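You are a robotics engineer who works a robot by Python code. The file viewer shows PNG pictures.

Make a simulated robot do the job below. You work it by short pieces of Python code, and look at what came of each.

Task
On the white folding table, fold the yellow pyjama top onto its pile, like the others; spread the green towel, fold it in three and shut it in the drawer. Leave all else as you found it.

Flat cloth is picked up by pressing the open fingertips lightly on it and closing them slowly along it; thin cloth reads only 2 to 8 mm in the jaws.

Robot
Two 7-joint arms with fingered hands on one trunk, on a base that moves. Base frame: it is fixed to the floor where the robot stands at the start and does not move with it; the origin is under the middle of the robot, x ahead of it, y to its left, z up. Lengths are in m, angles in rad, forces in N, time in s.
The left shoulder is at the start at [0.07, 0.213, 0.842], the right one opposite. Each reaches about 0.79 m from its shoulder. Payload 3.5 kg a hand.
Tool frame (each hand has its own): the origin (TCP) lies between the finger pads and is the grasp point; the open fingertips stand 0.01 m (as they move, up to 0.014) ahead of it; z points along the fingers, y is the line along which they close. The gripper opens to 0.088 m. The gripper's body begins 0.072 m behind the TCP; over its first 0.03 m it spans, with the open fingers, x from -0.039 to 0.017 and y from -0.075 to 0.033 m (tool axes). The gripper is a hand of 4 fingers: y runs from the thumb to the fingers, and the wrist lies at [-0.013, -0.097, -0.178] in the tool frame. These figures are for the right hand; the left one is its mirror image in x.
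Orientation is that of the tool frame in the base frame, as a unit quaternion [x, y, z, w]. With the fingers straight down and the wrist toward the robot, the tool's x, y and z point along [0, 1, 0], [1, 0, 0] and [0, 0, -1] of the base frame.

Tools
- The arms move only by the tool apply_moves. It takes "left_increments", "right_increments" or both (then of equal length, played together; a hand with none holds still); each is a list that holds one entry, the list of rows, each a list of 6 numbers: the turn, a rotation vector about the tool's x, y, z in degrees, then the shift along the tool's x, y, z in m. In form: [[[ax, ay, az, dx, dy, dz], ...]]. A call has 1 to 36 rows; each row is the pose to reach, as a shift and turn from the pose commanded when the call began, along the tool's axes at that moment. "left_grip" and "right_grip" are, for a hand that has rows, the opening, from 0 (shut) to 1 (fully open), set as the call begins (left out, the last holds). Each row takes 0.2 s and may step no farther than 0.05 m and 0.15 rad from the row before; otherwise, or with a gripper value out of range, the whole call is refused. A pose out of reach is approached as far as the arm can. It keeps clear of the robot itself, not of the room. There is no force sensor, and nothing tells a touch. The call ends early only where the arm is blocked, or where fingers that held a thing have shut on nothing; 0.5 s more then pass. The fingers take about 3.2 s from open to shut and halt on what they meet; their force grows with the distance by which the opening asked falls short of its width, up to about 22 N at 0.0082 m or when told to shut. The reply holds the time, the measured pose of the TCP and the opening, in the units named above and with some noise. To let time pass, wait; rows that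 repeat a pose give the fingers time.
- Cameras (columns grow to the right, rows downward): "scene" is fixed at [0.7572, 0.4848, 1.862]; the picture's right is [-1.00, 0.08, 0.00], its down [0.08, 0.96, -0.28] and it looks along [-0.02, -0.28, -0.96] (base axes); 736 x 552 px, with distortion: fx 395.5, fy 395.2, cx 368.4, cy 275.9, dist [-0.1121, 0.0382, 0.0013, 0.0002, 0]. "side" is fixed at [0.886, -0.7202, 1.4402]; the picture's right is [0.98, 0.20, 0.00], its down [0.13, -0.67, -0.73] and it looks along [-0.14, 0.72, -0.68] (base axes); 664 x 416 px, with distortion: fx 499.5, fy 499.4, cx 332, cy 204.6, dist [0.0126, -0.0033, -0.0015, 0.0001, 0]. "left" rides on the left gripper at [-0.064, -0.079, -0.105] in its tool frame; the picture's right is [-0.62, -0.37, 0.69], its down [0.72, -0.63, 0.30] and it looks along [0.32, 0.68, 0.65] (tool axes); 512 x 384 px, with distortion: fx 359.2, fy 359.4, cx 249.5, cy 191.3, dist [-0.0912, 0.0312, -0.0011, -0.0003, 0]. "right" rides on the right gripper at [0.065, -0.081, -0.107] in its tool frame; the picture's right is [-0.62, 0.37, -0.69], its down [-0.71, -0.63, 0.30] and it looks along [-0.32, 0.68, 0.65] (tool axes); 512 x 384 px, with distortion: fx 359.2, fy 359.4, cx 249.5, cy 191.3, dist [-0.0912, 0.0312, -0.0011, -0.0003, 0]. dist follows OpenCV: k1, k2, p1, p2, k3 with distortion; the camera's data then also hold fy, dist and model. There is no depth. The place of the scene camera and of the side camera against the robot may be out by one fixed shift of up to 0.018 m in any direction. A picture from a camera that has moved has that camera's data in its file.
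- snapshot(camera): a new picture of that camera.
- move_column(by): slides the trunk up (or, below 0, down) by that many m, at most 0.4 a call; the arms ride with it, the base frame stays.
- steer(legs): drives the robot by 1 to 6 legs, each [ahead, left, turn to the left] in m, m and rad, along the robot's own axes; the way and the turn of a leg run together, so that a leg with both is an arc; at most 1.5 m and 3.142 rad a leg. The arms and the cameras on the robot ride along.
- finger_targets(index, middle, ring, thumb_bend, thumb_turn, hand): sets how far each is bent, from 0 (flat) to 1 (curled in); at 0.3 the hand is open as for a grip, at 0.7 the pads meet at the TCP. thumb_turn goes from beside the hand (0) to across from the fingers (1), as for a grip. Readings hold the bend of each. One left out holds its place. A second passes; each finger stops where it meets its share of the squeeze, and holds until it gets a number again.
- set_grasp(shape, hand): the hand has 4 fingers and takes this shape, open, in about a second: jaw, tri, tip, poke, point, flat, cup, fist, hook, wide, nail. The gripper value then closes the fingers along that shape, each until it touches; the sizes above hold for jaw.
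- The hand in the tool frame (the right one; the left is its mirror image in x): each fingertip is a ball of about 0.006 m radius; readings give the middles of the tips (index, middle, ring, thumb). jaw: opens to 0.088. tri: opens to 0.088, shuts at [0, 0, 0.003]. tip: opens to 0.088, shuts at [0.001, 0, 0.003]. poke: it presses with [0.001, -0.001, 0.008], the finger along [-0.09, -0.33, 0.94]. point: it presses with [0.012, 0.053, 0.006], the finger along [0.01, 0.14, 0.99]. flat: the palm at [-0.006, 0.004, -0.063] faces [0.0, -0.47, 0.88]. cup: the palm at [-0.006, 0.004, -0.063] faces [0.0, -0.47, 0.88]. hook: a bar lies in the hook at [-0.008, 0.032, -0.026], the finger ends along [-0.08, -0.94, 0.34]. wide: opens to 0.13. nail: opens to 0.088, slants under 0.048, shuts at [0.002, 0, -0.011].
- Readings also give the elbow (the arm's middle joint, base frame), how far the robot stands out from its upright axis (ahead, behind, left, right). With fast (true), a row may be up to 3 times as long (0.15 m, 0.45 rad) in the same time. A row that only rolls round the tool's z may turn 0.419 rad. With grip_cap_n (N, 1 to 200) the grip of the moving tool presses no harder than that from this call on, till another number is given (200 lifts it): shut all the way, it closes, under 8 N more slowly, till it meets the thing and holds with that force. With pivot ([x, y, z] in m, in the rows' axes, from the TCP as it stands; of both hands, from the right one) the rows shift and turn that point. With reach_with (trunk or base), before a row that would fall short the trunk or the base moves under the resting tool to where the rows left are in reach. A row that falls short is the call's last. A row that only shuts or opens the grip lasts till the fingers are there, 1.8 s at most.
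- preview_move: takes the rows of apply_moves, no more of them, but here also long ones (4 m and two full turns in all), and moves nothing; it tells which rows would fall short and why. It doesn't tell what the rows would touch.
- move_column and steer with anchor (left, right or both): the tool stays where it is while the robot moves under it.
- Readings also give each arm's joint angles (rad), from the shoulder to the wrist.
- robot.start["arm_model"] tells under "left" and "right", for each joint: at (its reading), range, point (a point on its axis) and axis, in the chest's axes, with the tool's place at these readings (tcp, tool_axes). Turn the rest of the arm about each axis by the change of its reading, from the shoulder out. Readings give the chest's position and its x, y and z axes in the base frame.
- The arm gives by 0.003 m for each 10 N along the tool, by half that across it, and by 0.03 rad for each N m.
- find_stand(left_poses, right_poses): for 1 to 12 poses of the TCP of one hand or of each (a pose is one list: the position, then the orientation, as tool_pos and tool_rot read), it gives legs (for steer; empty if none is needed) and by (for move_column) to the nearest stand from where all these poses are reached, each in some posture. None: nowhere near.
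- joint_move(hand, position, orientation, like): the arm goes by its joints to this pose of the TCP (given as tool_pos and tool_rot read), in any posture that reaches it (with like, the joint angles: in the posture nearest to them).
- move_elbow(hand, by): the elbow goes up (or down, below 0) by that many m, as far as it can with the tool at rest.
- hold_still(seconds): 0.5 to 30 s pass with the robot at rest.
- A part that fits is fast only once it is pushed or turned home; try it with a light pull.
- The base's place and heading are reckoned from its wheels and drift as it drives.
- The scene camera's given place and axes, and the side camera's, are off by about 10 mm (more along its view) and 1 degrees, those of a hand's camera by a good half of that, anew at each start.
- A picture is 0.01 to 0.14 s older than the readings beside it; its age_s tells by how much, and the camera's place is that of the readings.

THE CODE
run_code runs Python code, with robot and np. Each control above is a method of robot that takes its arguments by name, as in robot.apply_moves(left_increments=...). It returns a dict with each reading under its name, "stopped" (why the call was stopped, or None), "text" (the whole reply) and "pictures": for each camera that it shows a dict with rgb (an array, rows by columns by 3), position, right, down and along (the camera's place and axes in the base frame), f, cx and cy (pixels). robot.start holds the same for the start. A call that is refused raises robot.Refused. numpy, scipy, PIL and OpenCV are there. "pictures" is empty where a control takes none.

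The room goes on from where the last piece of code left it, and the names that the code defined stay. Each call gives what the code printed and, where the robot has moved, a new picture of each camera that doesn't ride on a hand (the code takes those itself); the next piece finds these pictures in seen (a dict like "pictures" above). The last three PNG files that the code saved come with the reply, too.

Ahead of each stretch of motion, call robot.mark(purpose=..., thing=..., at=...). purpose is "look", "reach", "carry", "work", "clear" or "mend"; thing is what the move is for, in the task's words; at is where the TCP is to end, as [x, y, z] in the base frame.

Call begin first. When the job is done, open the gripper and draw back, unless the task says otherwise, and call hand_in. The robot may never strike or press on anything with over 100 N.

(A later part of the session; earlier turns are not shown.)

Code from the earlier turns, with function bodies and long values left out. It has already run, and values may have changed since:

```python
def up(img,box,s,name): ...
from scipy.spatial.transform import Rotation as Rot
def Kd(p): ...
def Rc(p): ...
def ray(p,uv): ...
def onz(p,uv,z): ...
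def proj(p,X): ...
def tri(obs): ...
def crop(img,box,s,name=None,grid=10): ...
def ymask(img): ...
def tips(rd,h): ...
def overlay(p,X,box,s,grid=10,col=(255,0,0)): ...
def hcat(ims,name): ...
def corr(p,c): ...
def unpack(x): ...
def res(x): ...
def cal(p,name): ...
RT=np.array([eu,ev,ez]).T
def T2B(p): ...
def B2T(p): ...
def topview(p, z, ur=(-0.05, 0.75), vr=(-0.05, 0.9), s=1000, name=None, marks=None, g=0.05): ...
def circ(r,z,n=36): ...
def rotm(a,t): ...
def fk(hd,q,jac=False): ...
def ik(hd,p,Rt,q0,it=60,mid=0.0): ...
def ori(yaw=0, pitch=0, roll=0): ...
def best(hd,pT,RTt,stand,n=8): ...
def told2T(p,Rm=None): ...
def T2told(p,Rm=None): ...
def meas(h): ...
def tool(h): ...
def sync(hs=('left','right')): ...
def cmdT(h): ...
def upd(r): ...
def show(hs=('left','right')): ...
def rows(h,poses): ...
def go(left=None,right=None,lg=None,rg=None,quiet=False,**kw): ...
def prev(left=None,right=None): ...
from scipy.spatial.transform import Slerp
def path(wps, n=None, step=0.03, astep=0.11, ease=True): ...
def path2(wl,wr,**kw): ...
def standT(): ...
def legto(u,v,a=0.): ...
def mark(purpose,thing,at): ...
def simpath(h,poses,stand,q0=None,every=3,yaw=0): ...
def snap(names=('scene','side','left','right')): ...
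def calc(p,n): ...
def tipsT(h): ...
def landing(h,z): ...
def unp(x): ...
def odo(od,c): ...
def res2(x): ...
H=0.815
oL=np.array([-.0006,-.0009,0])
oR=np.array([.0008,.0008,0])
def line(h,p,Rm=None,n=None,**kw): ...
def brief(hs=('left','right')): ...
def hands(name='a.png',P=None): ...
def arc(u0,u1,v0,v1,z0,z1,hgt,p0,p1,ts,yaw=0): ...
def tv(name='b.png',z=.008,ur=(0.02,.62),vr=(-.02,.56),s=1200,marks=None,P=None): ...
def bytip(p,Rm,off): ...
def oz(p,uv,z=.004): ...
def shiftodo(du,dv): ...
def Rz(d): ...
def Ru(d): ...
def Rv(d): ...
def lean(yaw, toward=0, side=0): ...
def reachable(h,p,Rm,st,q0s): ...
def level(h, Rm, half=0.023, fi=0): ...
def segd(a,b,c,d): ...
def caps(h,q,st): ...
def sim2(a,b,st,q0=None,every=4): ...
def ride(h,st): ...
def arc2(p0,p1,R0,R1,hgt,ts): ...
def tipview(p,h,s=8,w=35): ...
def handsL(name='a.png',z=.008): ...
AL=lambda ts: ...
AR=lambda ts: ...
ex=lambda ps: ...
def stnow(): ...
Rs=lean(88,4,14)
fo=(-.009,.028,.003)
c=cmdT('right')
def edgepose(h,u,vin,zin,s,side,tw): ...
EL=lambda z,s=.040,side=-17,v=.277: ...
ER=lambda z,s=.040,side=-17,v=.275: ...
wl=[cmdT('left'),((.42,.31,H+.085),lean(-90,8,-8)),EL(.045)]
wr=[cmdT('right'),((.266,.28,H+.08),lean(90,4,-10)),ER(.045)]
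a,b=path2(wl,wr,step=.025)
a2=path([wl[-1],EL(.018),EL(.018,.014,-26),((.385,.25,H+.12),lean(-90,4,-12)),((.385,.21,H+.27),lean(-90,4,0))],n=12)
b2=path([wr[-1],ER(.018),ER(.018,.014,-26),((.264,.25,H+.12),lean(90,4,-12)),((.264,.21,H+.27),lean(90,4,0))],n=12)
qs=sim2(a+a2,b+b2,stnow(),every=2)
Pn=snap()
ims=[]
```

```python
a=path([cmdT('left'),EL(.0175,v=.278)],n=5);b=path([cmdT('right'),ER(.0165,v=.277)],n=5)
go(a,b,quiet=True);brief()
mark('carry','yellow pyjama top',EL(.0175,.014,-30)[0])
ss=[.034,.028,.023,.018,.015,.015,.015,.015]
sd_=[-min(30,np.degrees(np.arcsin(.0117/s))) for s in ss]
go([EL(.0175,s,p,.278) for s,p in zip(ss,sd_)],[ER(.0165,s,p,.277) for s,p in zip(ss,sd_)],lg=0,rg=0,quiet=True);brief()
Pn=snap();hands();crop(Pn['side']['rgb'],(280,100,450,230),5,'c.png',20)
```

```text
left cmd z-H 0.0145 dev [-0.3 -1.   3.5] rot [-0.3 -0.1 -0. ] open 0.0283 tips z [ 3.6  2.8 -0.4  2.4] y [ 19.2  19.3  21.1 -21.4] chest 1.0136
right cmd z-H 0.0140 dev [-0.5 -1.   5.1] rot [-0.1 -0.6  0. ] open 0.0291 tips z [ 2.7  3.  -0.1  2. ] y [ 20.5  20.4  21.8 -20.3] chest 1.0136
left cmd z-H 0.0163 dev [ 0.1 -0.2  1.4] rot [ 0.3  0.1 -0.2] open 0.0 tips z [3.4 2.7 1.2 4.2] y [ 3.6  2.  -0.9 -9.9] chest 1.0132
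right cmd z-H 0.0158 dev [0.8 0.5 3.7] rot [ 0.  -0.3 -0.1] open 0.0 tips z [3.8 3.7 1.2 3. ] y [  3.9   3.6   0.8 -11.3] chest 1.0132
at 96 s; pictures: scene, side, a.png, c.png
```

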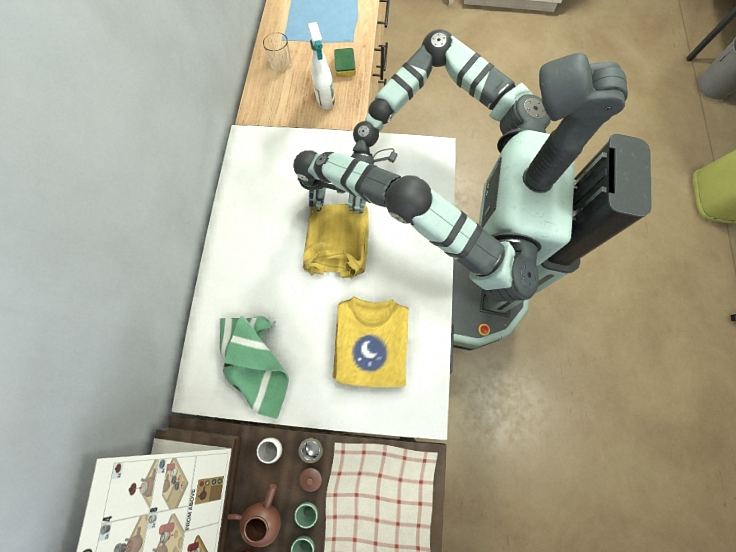

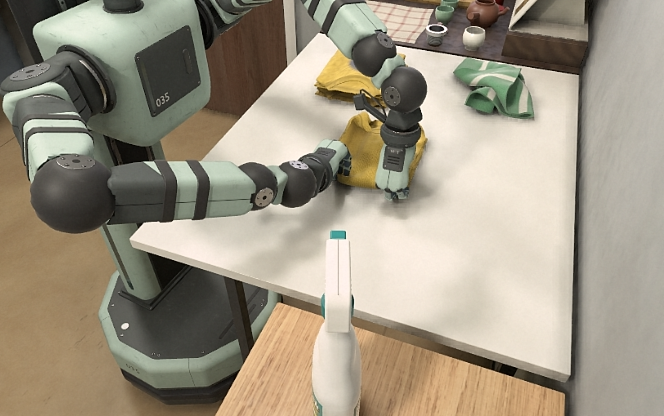

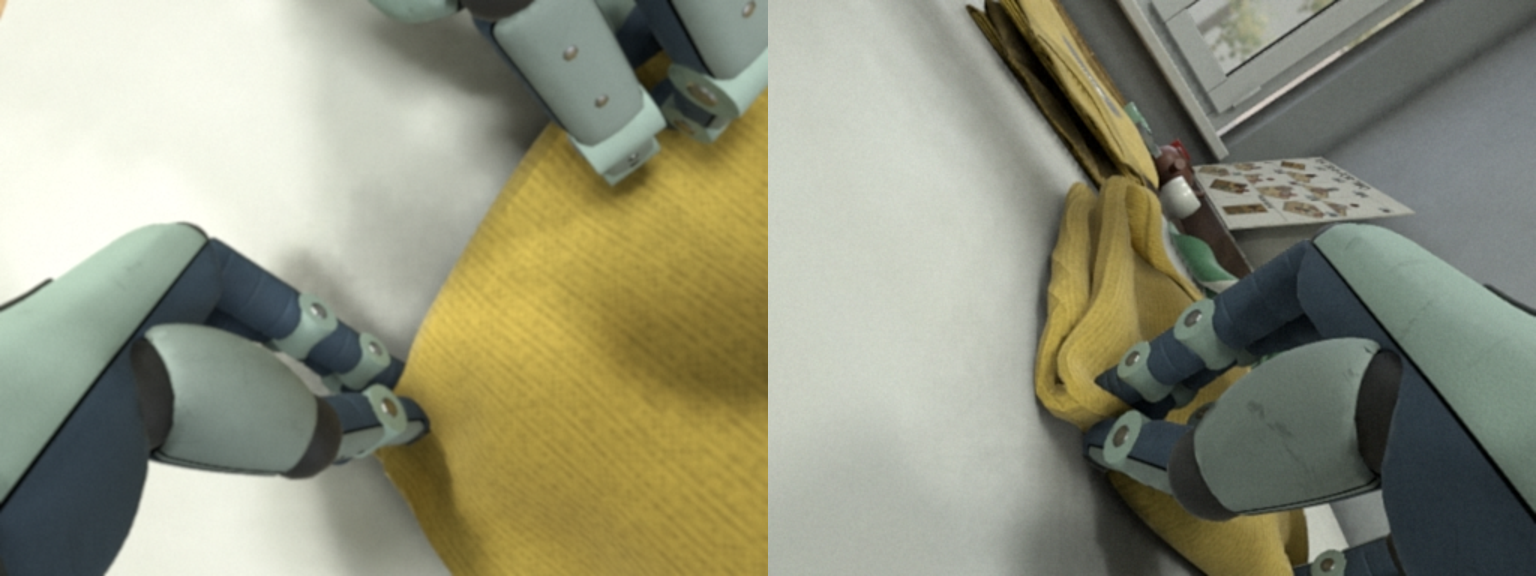

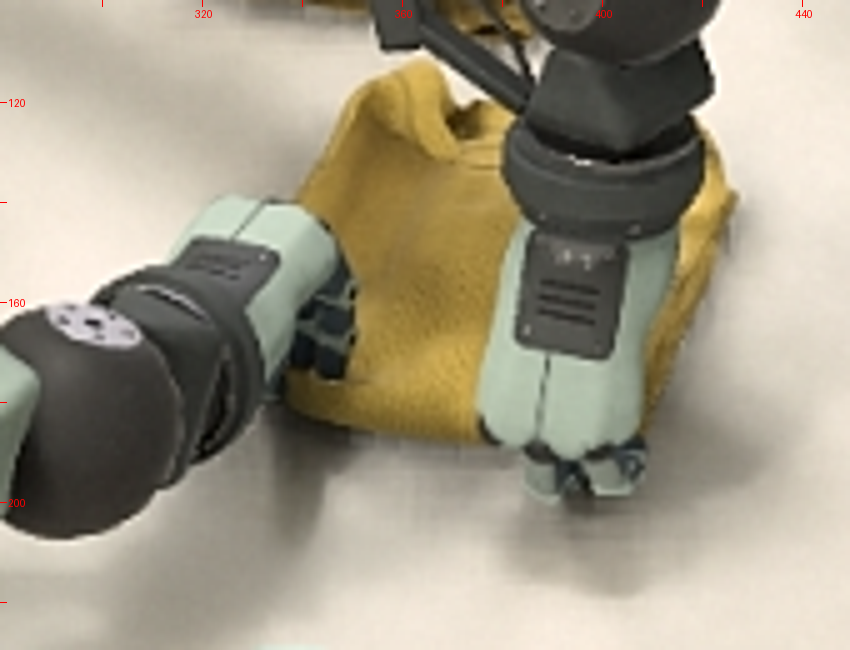

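```python
cl=cmdT('left');cr=cmdT('right')
mark('carry','yellow pyjama top',(.385,.27,H+.085))
a=path([cl,(cl[0]+[0,.003,.07],lean(-90,4,-24))],n=7);b=path([cr,(cr[0]+[0,.003,.07],lean(90,4,-24))],n=7)
go(a,b,quiet=True);brief()
Pn=snap();hands();crop(Pn['side']['rgb'],(280,80,450,230),5,'c.png',20)
```

```text
left cmd z-H 0.0863 dev [0.2 0.2 0.3] rot [ 0.2 -0.1 -0.3] open 0.0 tips z [ 3.4  4.  -0.1  3.9] y [ 3.6  1.9 -0.8 -9.3] chest 1.0129
right cmd z-H 0.0858 dev [0.  0.2 0.3] rot [-0.  -0.  -0.1] open 0.0 tips z [4.4 4.2 1.2 3. ] y [  1.8   4.1   0.4 -11.3] chest 1.0129
at 100 s; pictures: scene, side, a.png, c.png
```

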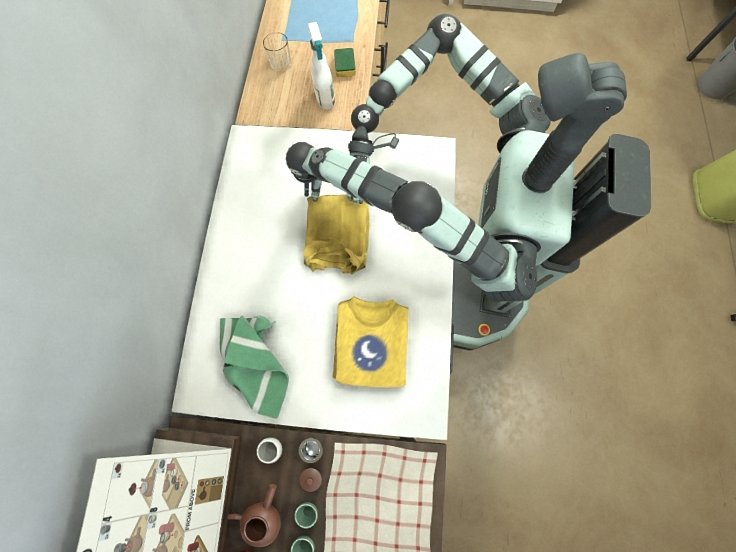

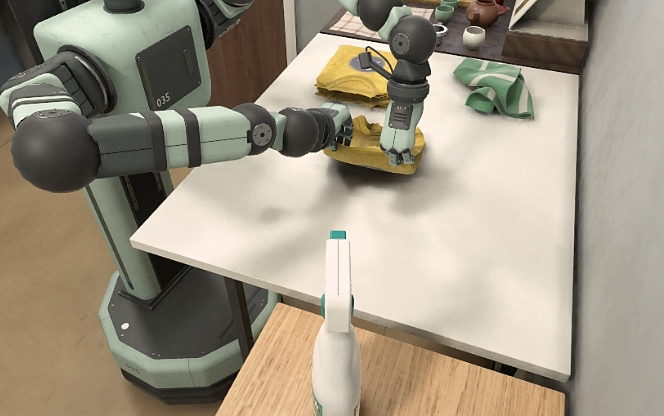

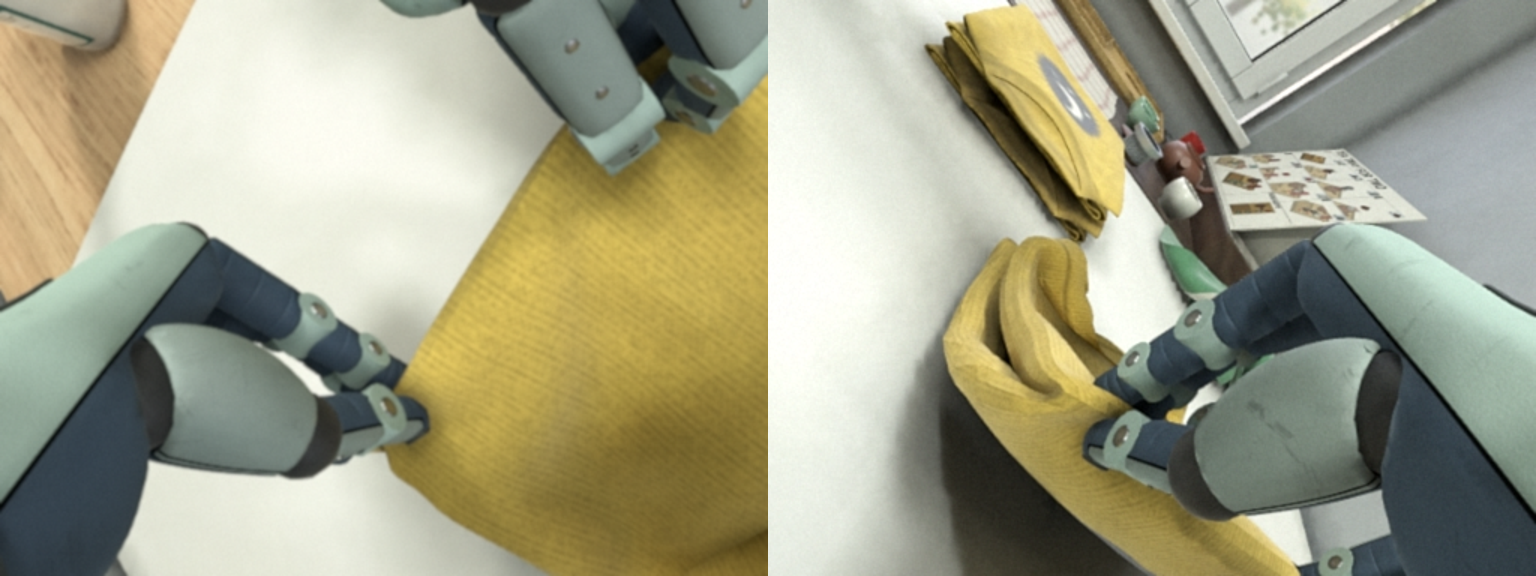

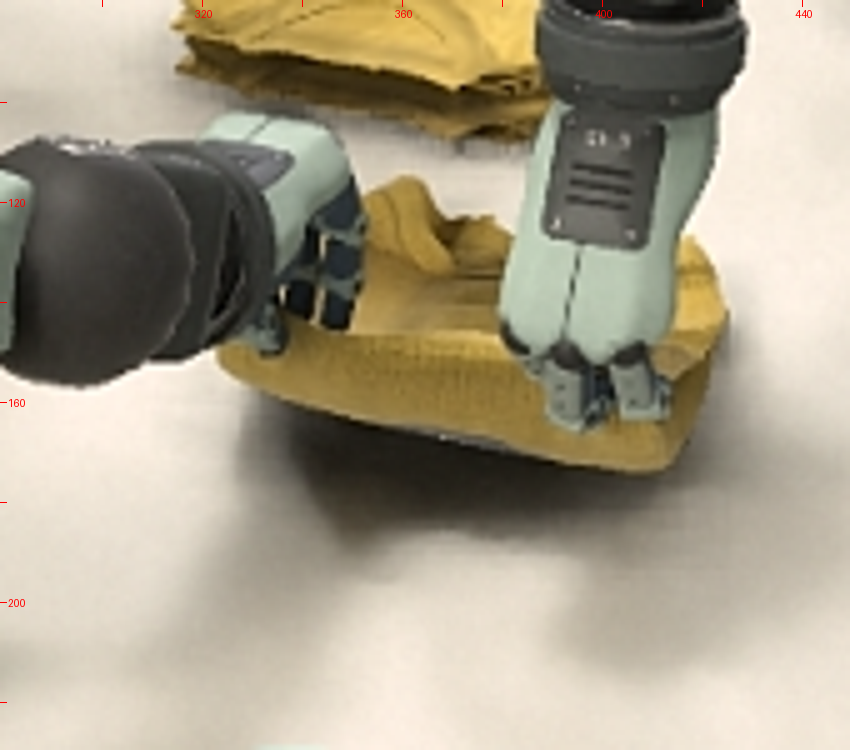

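```python
st=(-.285,.57,1.012,0)
def unride(p,Rm,st):
    u0,v0,a0=standT();dR=Rz(np.degrees(a0)-st[3]);return dR@(np.array(p)-[st[0],st[1],0])+[u0,v0,0],dR@Rm
eL=unride((.2655,.49,H+.285),lean(-90,4,0),st);eR=unride((.1445,.49,H+.285),lean(90,4,0),st)
print(eL[0],eR[0])
cl=cmdT('left');cr=cmdT('right')
def mid(c,e,k,kz): 
    p=c[0]+(e[0]-c[0])*k;p[2]=c[0][2]+(e[0][2]-c[0][2])*kz;return p,Slerp([0,1],Rot.from_matrix(np.array([c[1],e[1]])))(kz).as_matrix()
a,b=path2([cl,mid(cl,eL,.25,.6),eL],[cr,mid(cr,eR,.25,.6),eR],step=.02)
sim2(a,b,stnow(),every=4);r=prev(a,b)
mark('carry','yellow pyjama top',eL[0])
if 'fall short' not in r['text']:
    go(a,b,quiet=True);brief()
    Pn=snap();hands();crop(Pn['side']['rgb'],(240,0,480,260),4,'c.png',20)
```

```text
[0.3528 0.1386 1.1   ] [0.2327 0.1534 1.1   ]
0  l [0.385 0.273 0.093] e0.000 mg0.34(j2) r [0.264 0.272 0.093] e0.000 mg0.70(j4) gap 0.039 cam-palm bottle 0.16
4  l [0.381 0.259 0.161] e0.000 mg0.41(j2) r [0.261 0.26  0.158] e0.000 mg0.74(j4) gap 0.042 cam-palm bottle 0.18
8  l [0.374 0.229 0.221] e0.000 mg0.43(j2) r [0.254 0.235 0.218] e0.000 mg0.59(j1) gap 0.042 cam-palm bottle 0.22
12  l [0.361 0.173 0.268] e0.000 mg0.34(j2) r [0.241 0.184 0.267] e0.000 mg0.42(j1) gap 0.039 cam-palm bottle 0.21
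15  l [0.353 0.139 0.285] e0.000 mg0.24(j2) r [0.233 0.153 0.285] e0.000 mg0.33(j1) gap 0.037 cam-palm bottle 0.18
every row is in reach
left fingertips at the last pose, as now bent (base frame): [[0.8, -0.144, 1.095], [0.811, -0.145, 1.097], [0.828, -0.147, 1.101], [0.806, -0.132, 1.095]]
right fingertips at the last pose, as now bent (base frame): [[0.685, -0.103, 1.095], [0.697, -0.104, 1.096], [0.711, -0.113, 1.1], [0.687, -0.117, 1.097]]
left cmd z-H 0.2850 dev [ 0.   0.6 -0.2] rot [0.1 0.3 0.3] open 0.0 tips z [ 3.4  4.  -0.1  3.9] y [ 3.6  1.9 -0.8 -9.3] chest 1.0114
right cmd z-H 0.2850 dev [-0.9  0.6 -0.4] rot [ 0.1 -0.2  0.2] open 0.0 tips z [3.7 4.  1.2 3. ] y [  2.    2.9   0.4 -11.3] chest 1.0114
at 108 s; pictures: scene, side, a.png, c.png
```

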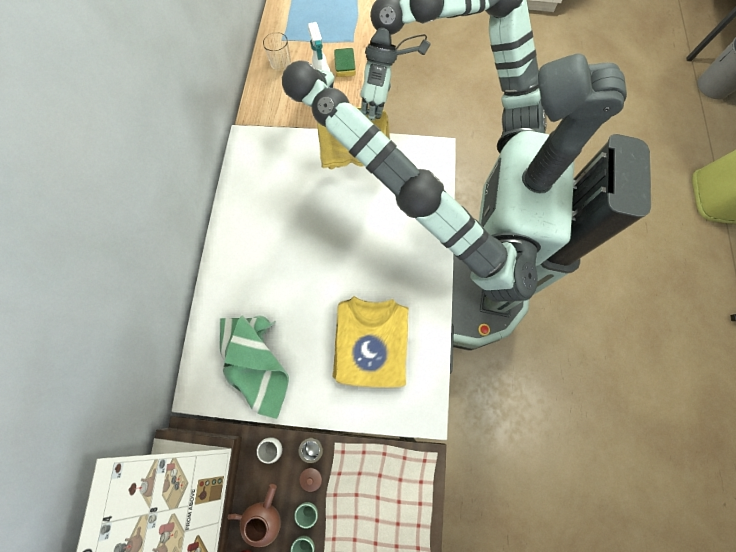

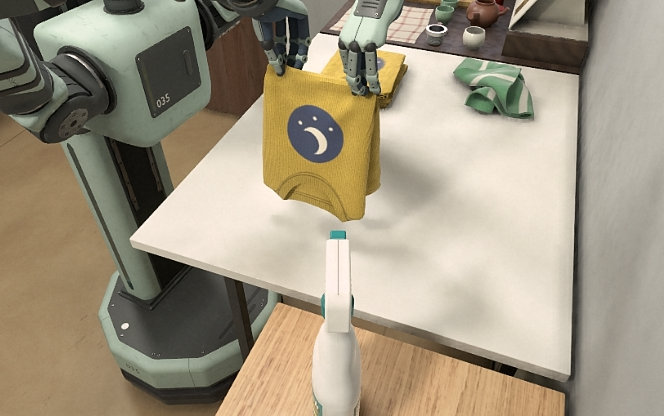

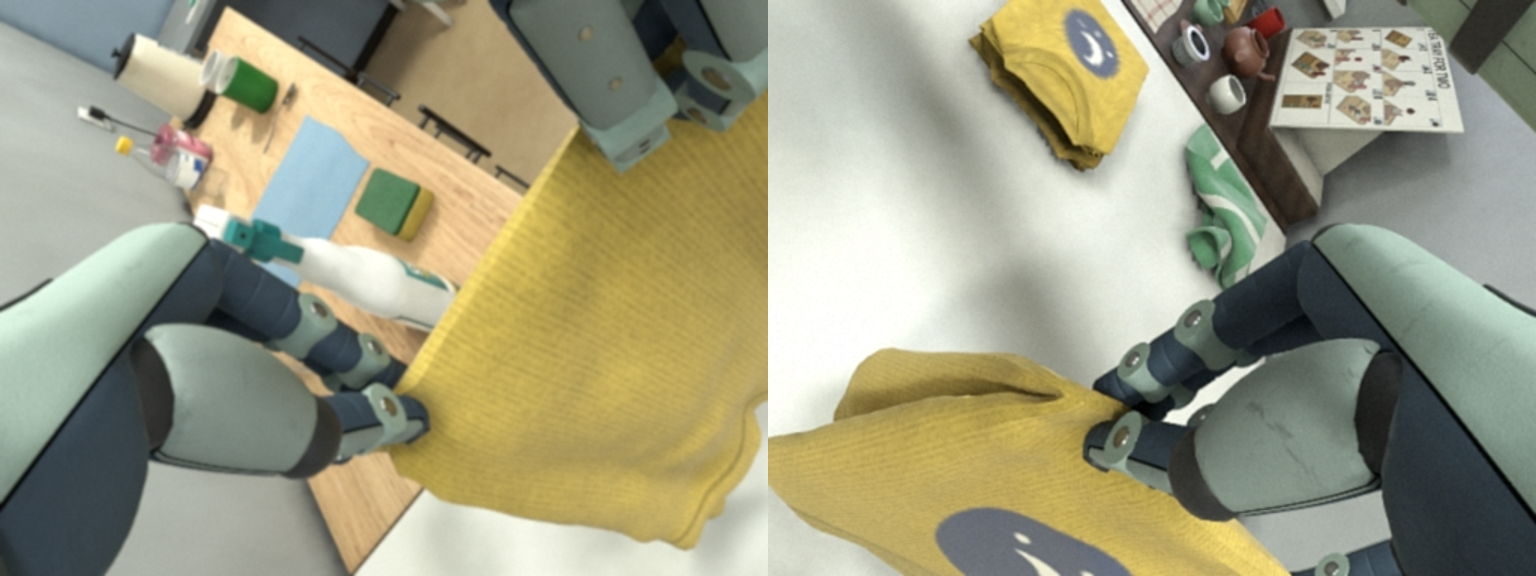

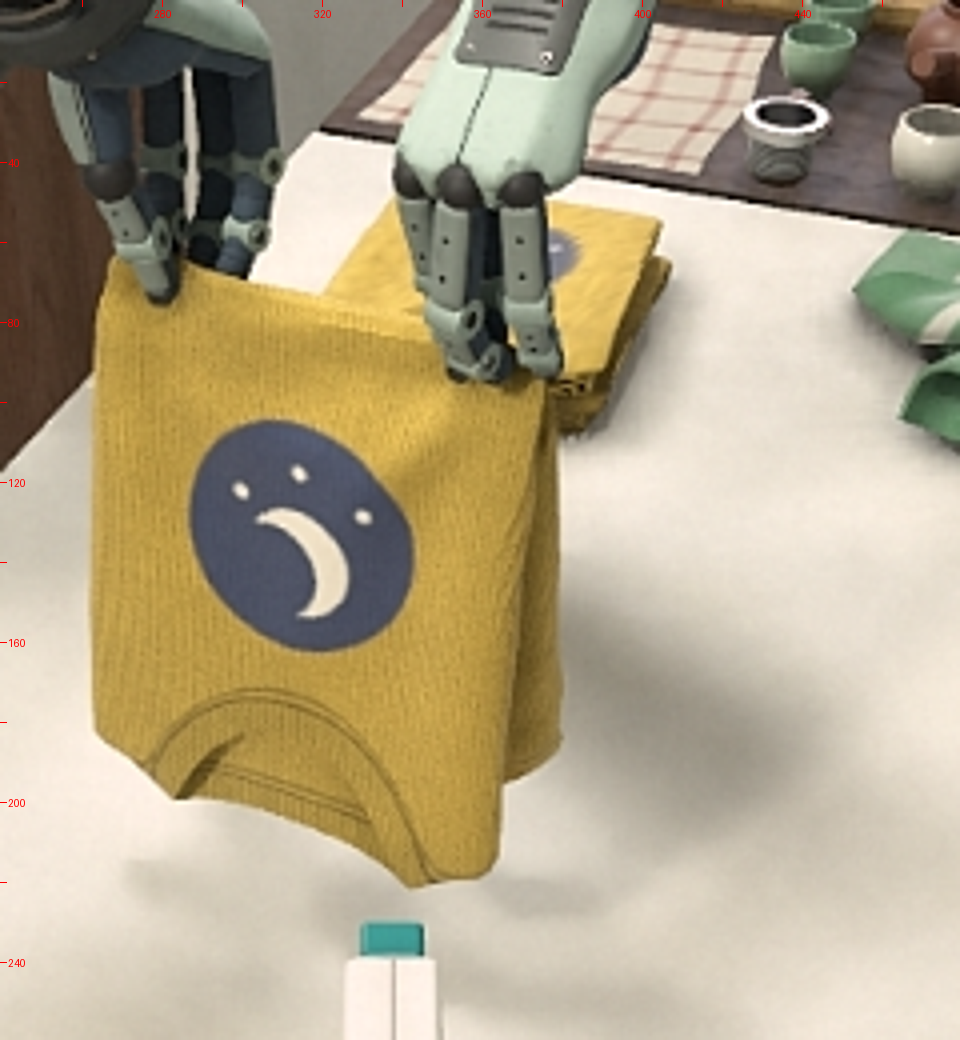

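```python
mark('carry','yellow pyjama top',(.2655,.49,H+.285))
r=upd(robot.steer(legs=[legto(st[0],st[1],0.)]));sync();print(r['stopped'],standT());show()
upd(robot.hold_still(seconds=0.5)) if False else None
Pn=snap();hands();SDn=cal(Pn['side'],'side');SCn=cal(Pn['scene'],'scene')
hcat([crop(Pn['side']['rgb'],(280,0,440,140),5),crop(Pn['scene']['rgb'],(310,240,430,380),5)],'c.png')
```

```text
None (np.float64(-0.28174536054301647), np.float64(0.5621993813668053), np.float64(0.0019603356447849434))
t 110.8 stopped None
left at [0.2671 0.4834 1.0997] dev mm [0. 0. 0.] rot dev [0. 0. 0.] open 0.0 bend [0.68, 0.71, 0.72, 0.7, 1.0]
    tips [[-0.0053, 0.0036, 0.0034], [0.0059, 0.0019, 0.004], [0.023, -0.0008, -0.0001], [-0.0025, -0.0093, 0.0039]] q [2.283, -0.152, 0.81, 0.543, 0.038, -1.419, -1.061] elbow [0.0148 0.7101 1.185 ]
right at [0.1451 0.4834 1.0995] dev mm [0. 0. 0.] rot dev [0. 0. 0.] open 0.0 bend [0.7, 0.7, 0.71, 0.68, 1.0]
    tips [[0.0054, 0.002, 0.0037], [-0.0073, 0.0029, 0.004], [-0.0233, 0.0004, 0.0012], [-0.0007, -0.0113, 0.003]] q [2.646, 0.555, 1.079, 1.569, 0.728, -1.094, -1.552] elbow [-0.0778  0.2152  1.2379]
at 113 s; pictures: scene, side, a.png, c.png
```

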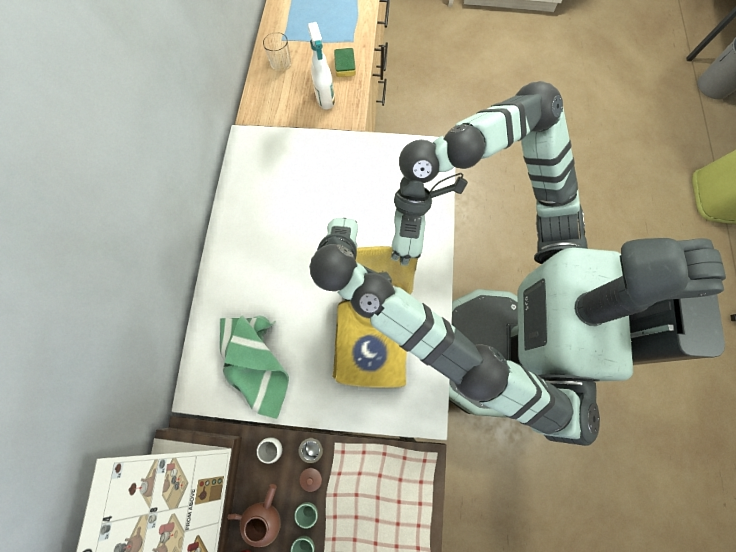

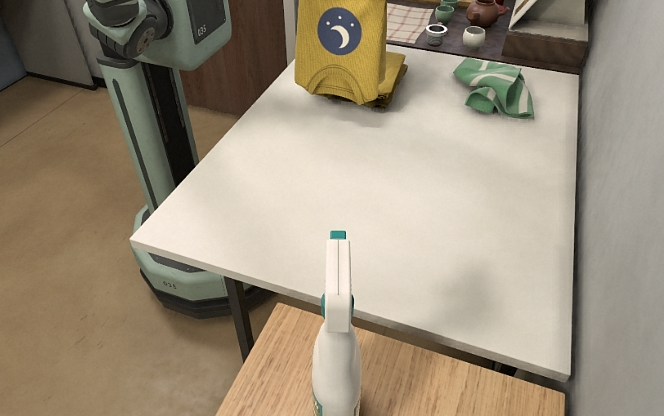

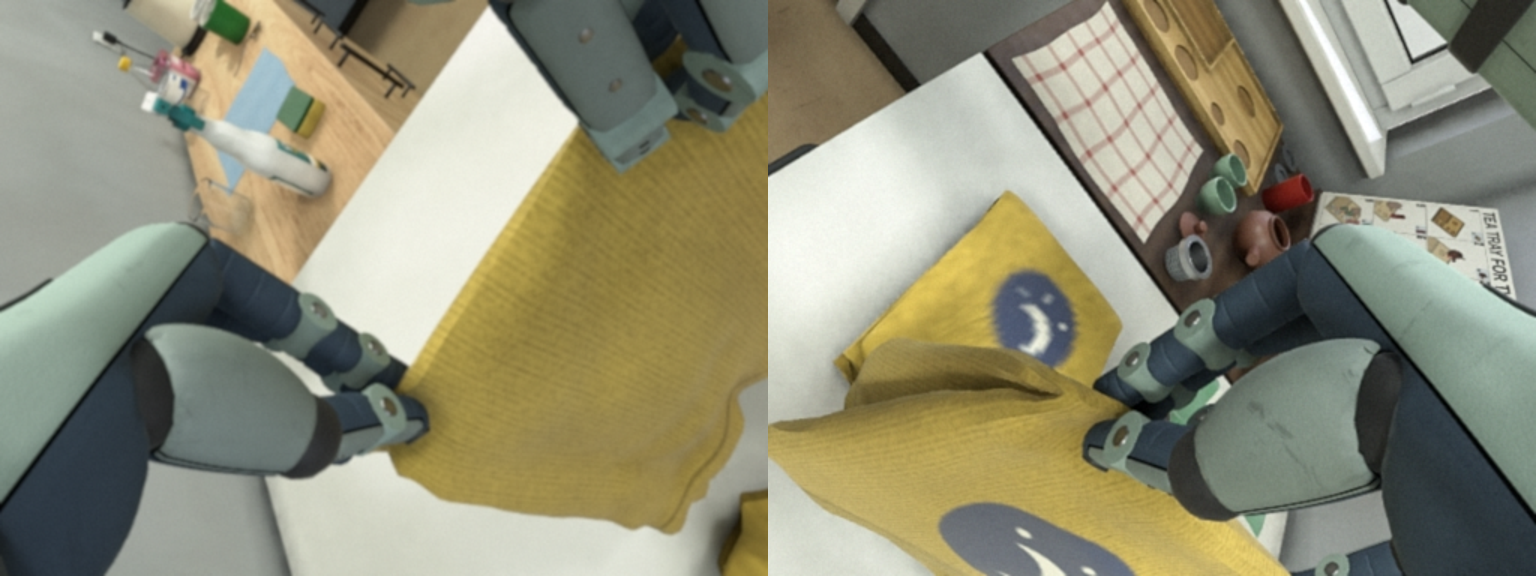

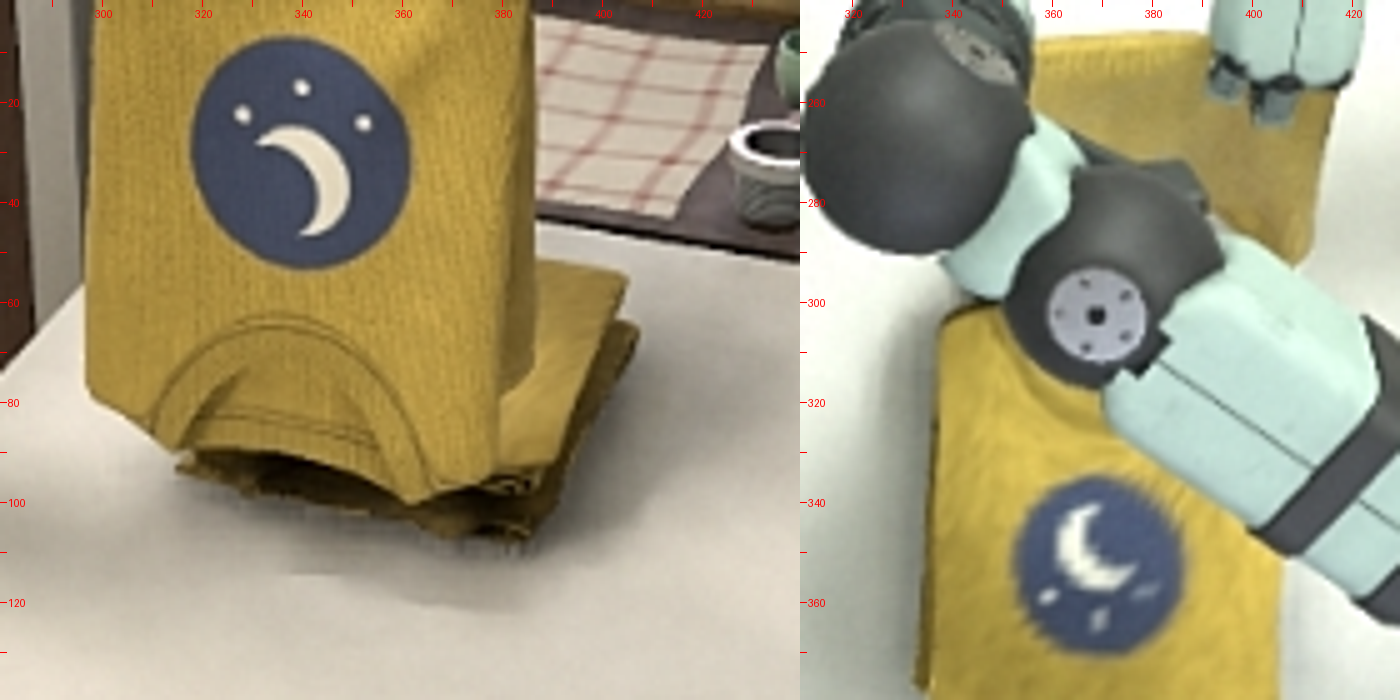

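```python
r8=calc(Pn['right'],'right');l8=calc(Pn['left'],'left')
print('corner nl',oz(r8,[(142.7,34.7)],0),'front edge',oz(r8,[(2,116),(70,74)],0),'left edge',oz(r8,[(210,126),(272,204)],0))
print('pile c2,c1',oz(r8,[(159.3,127.3),(236,218)],.037))
print('L right edge',oz(l8,[(325,6),(260,97),(200,184)],0),'far edge',oz(l8,[(177,318),(192,382)],0))
for n,o in dict(star_near=[(SDn,(328,22.5)),(r8,(163.5,361.5))],star_mid=[(SDn,(339.7,17.2)),(r8,(170,354))],shoulder_near=[(SDn,(297,77.5)),(r8,(0,287))],hem_near=[(SCn,(409,292)),(r8,(70,230))],hem_far=[(SDn,(386,73)),(l8,(447,355))]).items():
    Xp,r=tri(o);print(n,B2T(Xp)-[0,0,H],r)
for vv in(.44,.46,.48):
    for n,uv in dict(tipfar=(362.5,100),tipnear=(314,89.5),shfar=(378,95),shnear=(297,77.5),hemfar=(386,73)).items():
        d=ray(SDn,[uv])[0]@RT;o=B2T(SDn['position']);print(vv,n,o+d*(vv-o[1])/d[1]-[0,0,H])
crop(Pn['right']['rgb'],(0,100,300,384),3,'a.png',20)
hcat([tipview(SCn,'left'),tipview(SCn,'right')],'b.png')
```

```text
corner nl [[-0.0069  0.8626  0.815 ]] front edge [[-0.006   0.605   0.815 ]
 [-0.0083  0.708   0.815 ]] left edge [[0.166  0.8593 0.815 ]
 [0.3508 0.8663 0.815 ]]
pile c2,c1 [[0.1076 0.7334 0.852 ]
 [0.2768 0.7375 0.852 ]]
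L right edge [[0.1004 0.0072 0.815 ]
 [0.2922 0.0092 0.815 ]
 [0.5086 0.0156 0.815 ]] far edge [[0.6961 0.2097 0.815 ]
 [0.7037 0.3332 0.815 ]]
star_near [0.1803 0.4615 0.213 ] [0.0018, 0.0018]
star_mid [0.1916 0.4736 0.2134] [0.0118, 0.0118]
shoulder_near [0.1072 0.4672 0.0803] [0.0004, 0.0004]
hem_near [0.1164 0.5212 0.1075] [0.0069, 0.0069]
hem_far [0.2858 0.5282 0.0936] [0.0022, 0.0022]
0.44 tipfar [0.265 0.44  0.074]
0.44 tipnear [0.1579 0.44   0.0764]
0.44 shfar [0.2968 0.44   0.0922]
0.44 shnear [0.1201 0.44   0.0969]
0.44 hemfar [0.3095 0.44   0.1429]
0.46 tipfar [0.2591 0.46   0.0615]
0.46 tipnear [0.1495 0.46   0.0639]
0.46 shfar [0.2916 0.46   0.0801]
0.46 shnear [0.1109 0.46   0.0848]
0.46 hemfar [0.3046 0.46   0.132 ]
0.48 tipfar [0.2532 0.48   0.0489]
0.48 tipnear [0.1411 0.48   0.0514]
0.48 shfar [0.2865 0.48   0.068 ]
0.48 shnear [0.1016 0.48   0.0728]
0.48 hemfar [0.2997 0.48   0.121 ]
at 113 s; pictures: a.png, b.png
```

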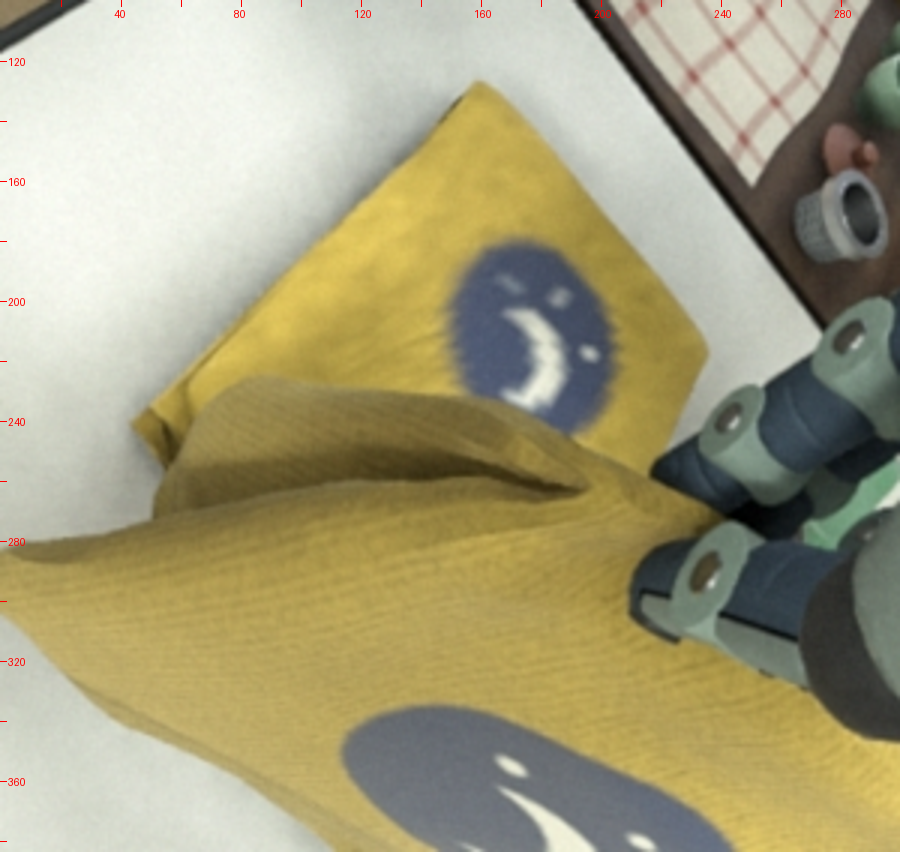

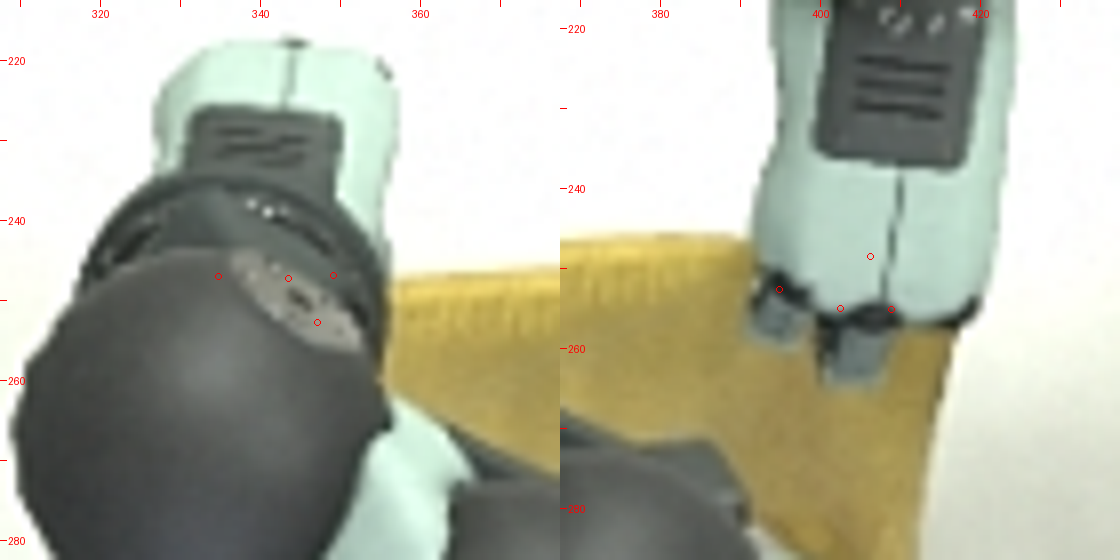

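```python
shiftodo(.004,-.005)
def pair(u,v,z,side,d=.0605): return ((u+d,v,H+z),lean(-90,4,side)),((u-d,v,H+z),lean(90,4,side))
def pairpath(ws,**kw):
    ps=[pair(*w) for w in ws]
    return path2([cmdT('left')]+[p[0] for p in ps],[cmdT('right')]+[p[1] for p in ps],**kw)
mark('carry','yellow pyjama top',(.263,.742,H+.065))
a,b=pairpath([(.208,.472,.245,8),(.208,.49,.228,14),(.208,.55,.218,18),(.207,.585,.205,20)],step=.014)
r=prev(a,b)
if 'fall short' not in r['text']:
    go(a,b,quiet=True);brief()
    Pn=snap();hands();hcat([crop(Pn['side']['rgb'],(280,0,440,140),5),crop(Pn['scene']['rgb'],(310,260,430,400),5)],'c.png')
```

```text
every row is in reach
left fingertips at the last pose, as now bent (base frame): [[0.788, 0.314, 1.017], [0.799, 0.315, 1.017], [0.816, 0.316, 1.021], [0.793, 0.326, 1.013]]
right fingertips at the last pose, as now bent (base frame): [[0.67, 0.341, 1.016], [0.682, 0.339, 1.016], [0.697, 0.335, 1.02], [0.674, 0.328, 1.021]]
left cmd z-H 0.2050 dev [-0.5  0.2 -0.1] rot [-0.2 -0.2  0.1] open 0.0 tips z [ 3.4  4.  -0.1  3.9] y [ 3.6  1.9 -0.8 -9.3] chest 1.0116
right cmd z-H 0.2050 dev [ 0.6  0.1 -0.1] rot [-0.2  0.2  0. ] open 0.0 tips z [3.7 4.  0.8 3. ] y [  2.    2.9  -1.6 -11.3] chest 1.0116
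at 118 s; pictures: scene, side, a.png, c.png
```

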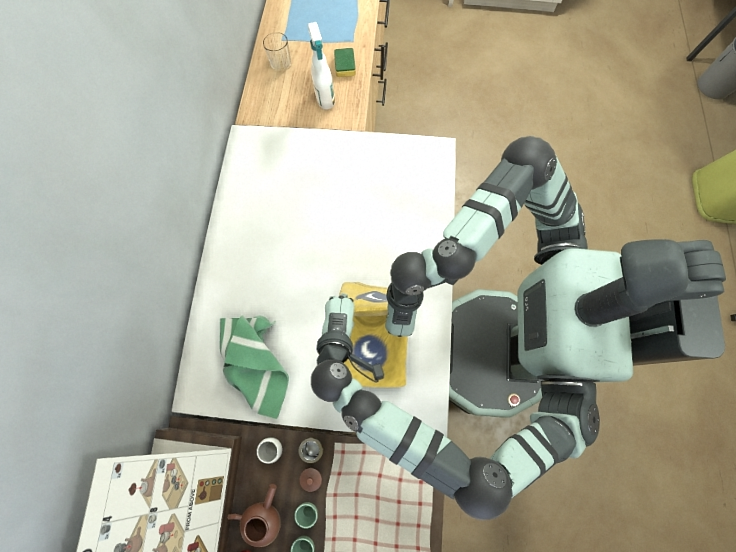

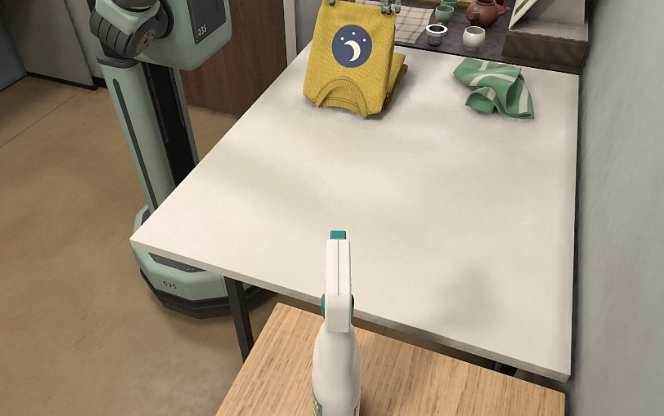

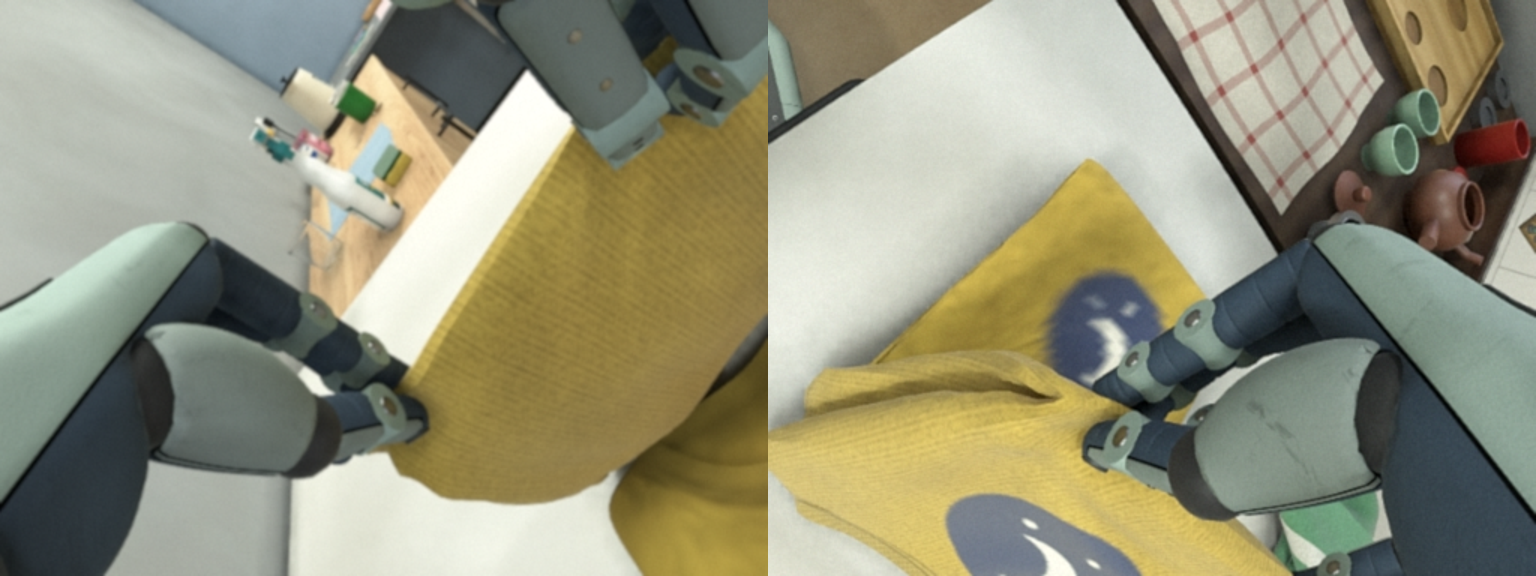

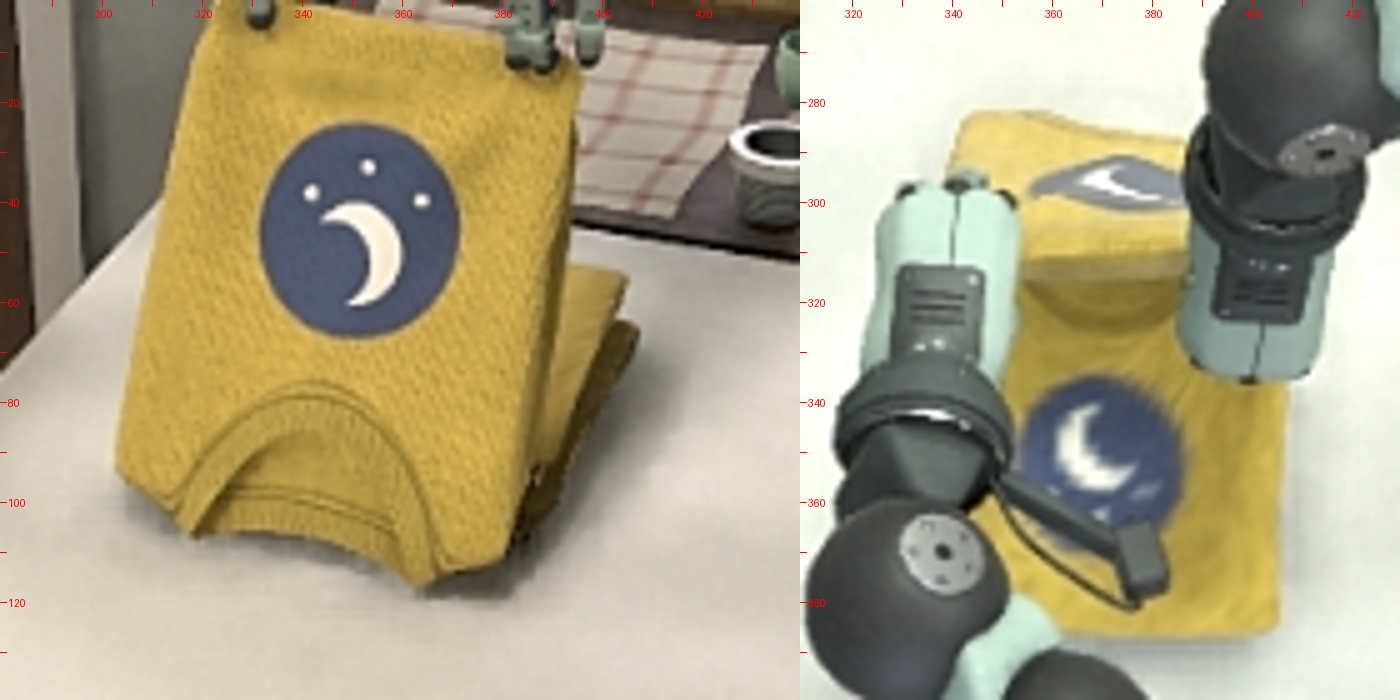

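```python
a,b=pairpath([(.206,.65,.172,22),(.204,.70,.128,24),(.203,.722,.095,24)],step=.016)
r=prev(a,b)
if 'fall short' not in r['text']:
    go(a,b,quiet=True);brief()
    Pn=snap();hands();tv('b.png',z=.055,ur=(.05,.37),vr=(.44,.84),s=1700);hcat([crop(Pn['side']['rgb'],(290,0,430,130),5),crop(Pn['scene']['rgb'],(310,270,430,400),5)],'c.png')
```

```text
right hand would fall short: row 10, 11, 12, 13, 14, 15 (row 10: the arm would meet the robot's body; short by 0.004 m and 0.0 rad; the last pose is in reach with the trunk moved by 0.15 m; with reach_with the robot looks for a place from which the rows are in reach)
left fingertips at the last pose, as now bent (base frame): [[0.807, 0.45, 0.907], [0.819, 0.45, 0.907], [0.836, 0.452, 0.911], [0.812, 0.461, 0.902]]
right fingertips at the last pose, as now bent (base frame): [[0.689, 0.476, 0.906], [0.701, 0.475, 0.905], [0.716, 0.47, 0.911], [0.693, 0.463, 0.911]]
at 118 s; pictures: scene, side
```

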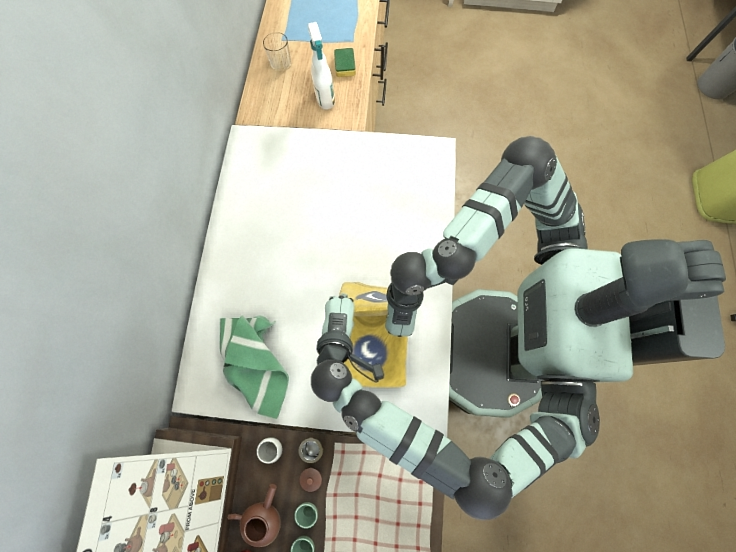

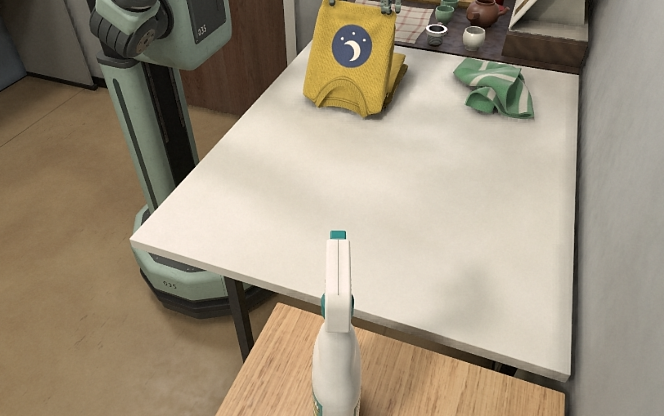

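```python
a,b=pairpath([(.206,.597,.183,22)],step=.014);go(a,b,quiet=True)
r=upd(robot.steer(legs=[[0.,.078,0.]]));sync();print(r['stopped'],standT(),tool('left')[0],tool('right')[0])
a,b=pairpath([(.204,.70,.135,24),(.203,.722,.095,24)],step=.016)
r=prev(a,b)
if 'fall short' not in r['text']:
    go(a,b,quiet=True);brief()
Pn=snap();hands();tv('b.png',z=.055,ur=(.05,.37),vr=(.44,.84),s=1700);hcat([crop(Pn['side']['rgb'],(290,0,430,130),5),crop(Pn['scene']['rgb'],(310,270,430,400),5)],'c.png')
```

```text
None (np.float64(-0.2866497482118178), np.float64(0.6345071551042742), np.float64(0.004960335644784926)) [0.2659 0.6763 0.9977] [0.1451 0.676  0.9978]
every row is in reach
left fingertips at the last pose, as now bent (base frame): [[0.807, 0.45, 0.908], [0.819, 0.45, 0.908], [0.836, 0.452, 0.911], [0.812, 0.461, 0.903]]
right fingertips at the last pose, as now bent (base frame): [[0.689, 0.476, 0.906], [0.701, 0.475, 0.906], [0.716, 0.47, 0.911], [0.693, 0.464, 0.912]]
left cmd z-H 0.0950 dev [-0.4  0.2 -0.1] rot [ 0.  -0.1  0.1] open 0.0 tips z [ 3.4  4.  -0.1  4.4] y [ 3.6  1.9 -0.8 -8.7] chest 1.0117
right cmd z-H 0.0950 dev [0.1 0.3 0. ] rot [-0.1  0.1  0.1] open 0.0 tips z [3.7 4.  0.8 3. ] y [  2.    2.9  -1.6 -11.3] chest 1.0117
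at 124 s; pictures: scene, side, a.png, b.png, c.png
```

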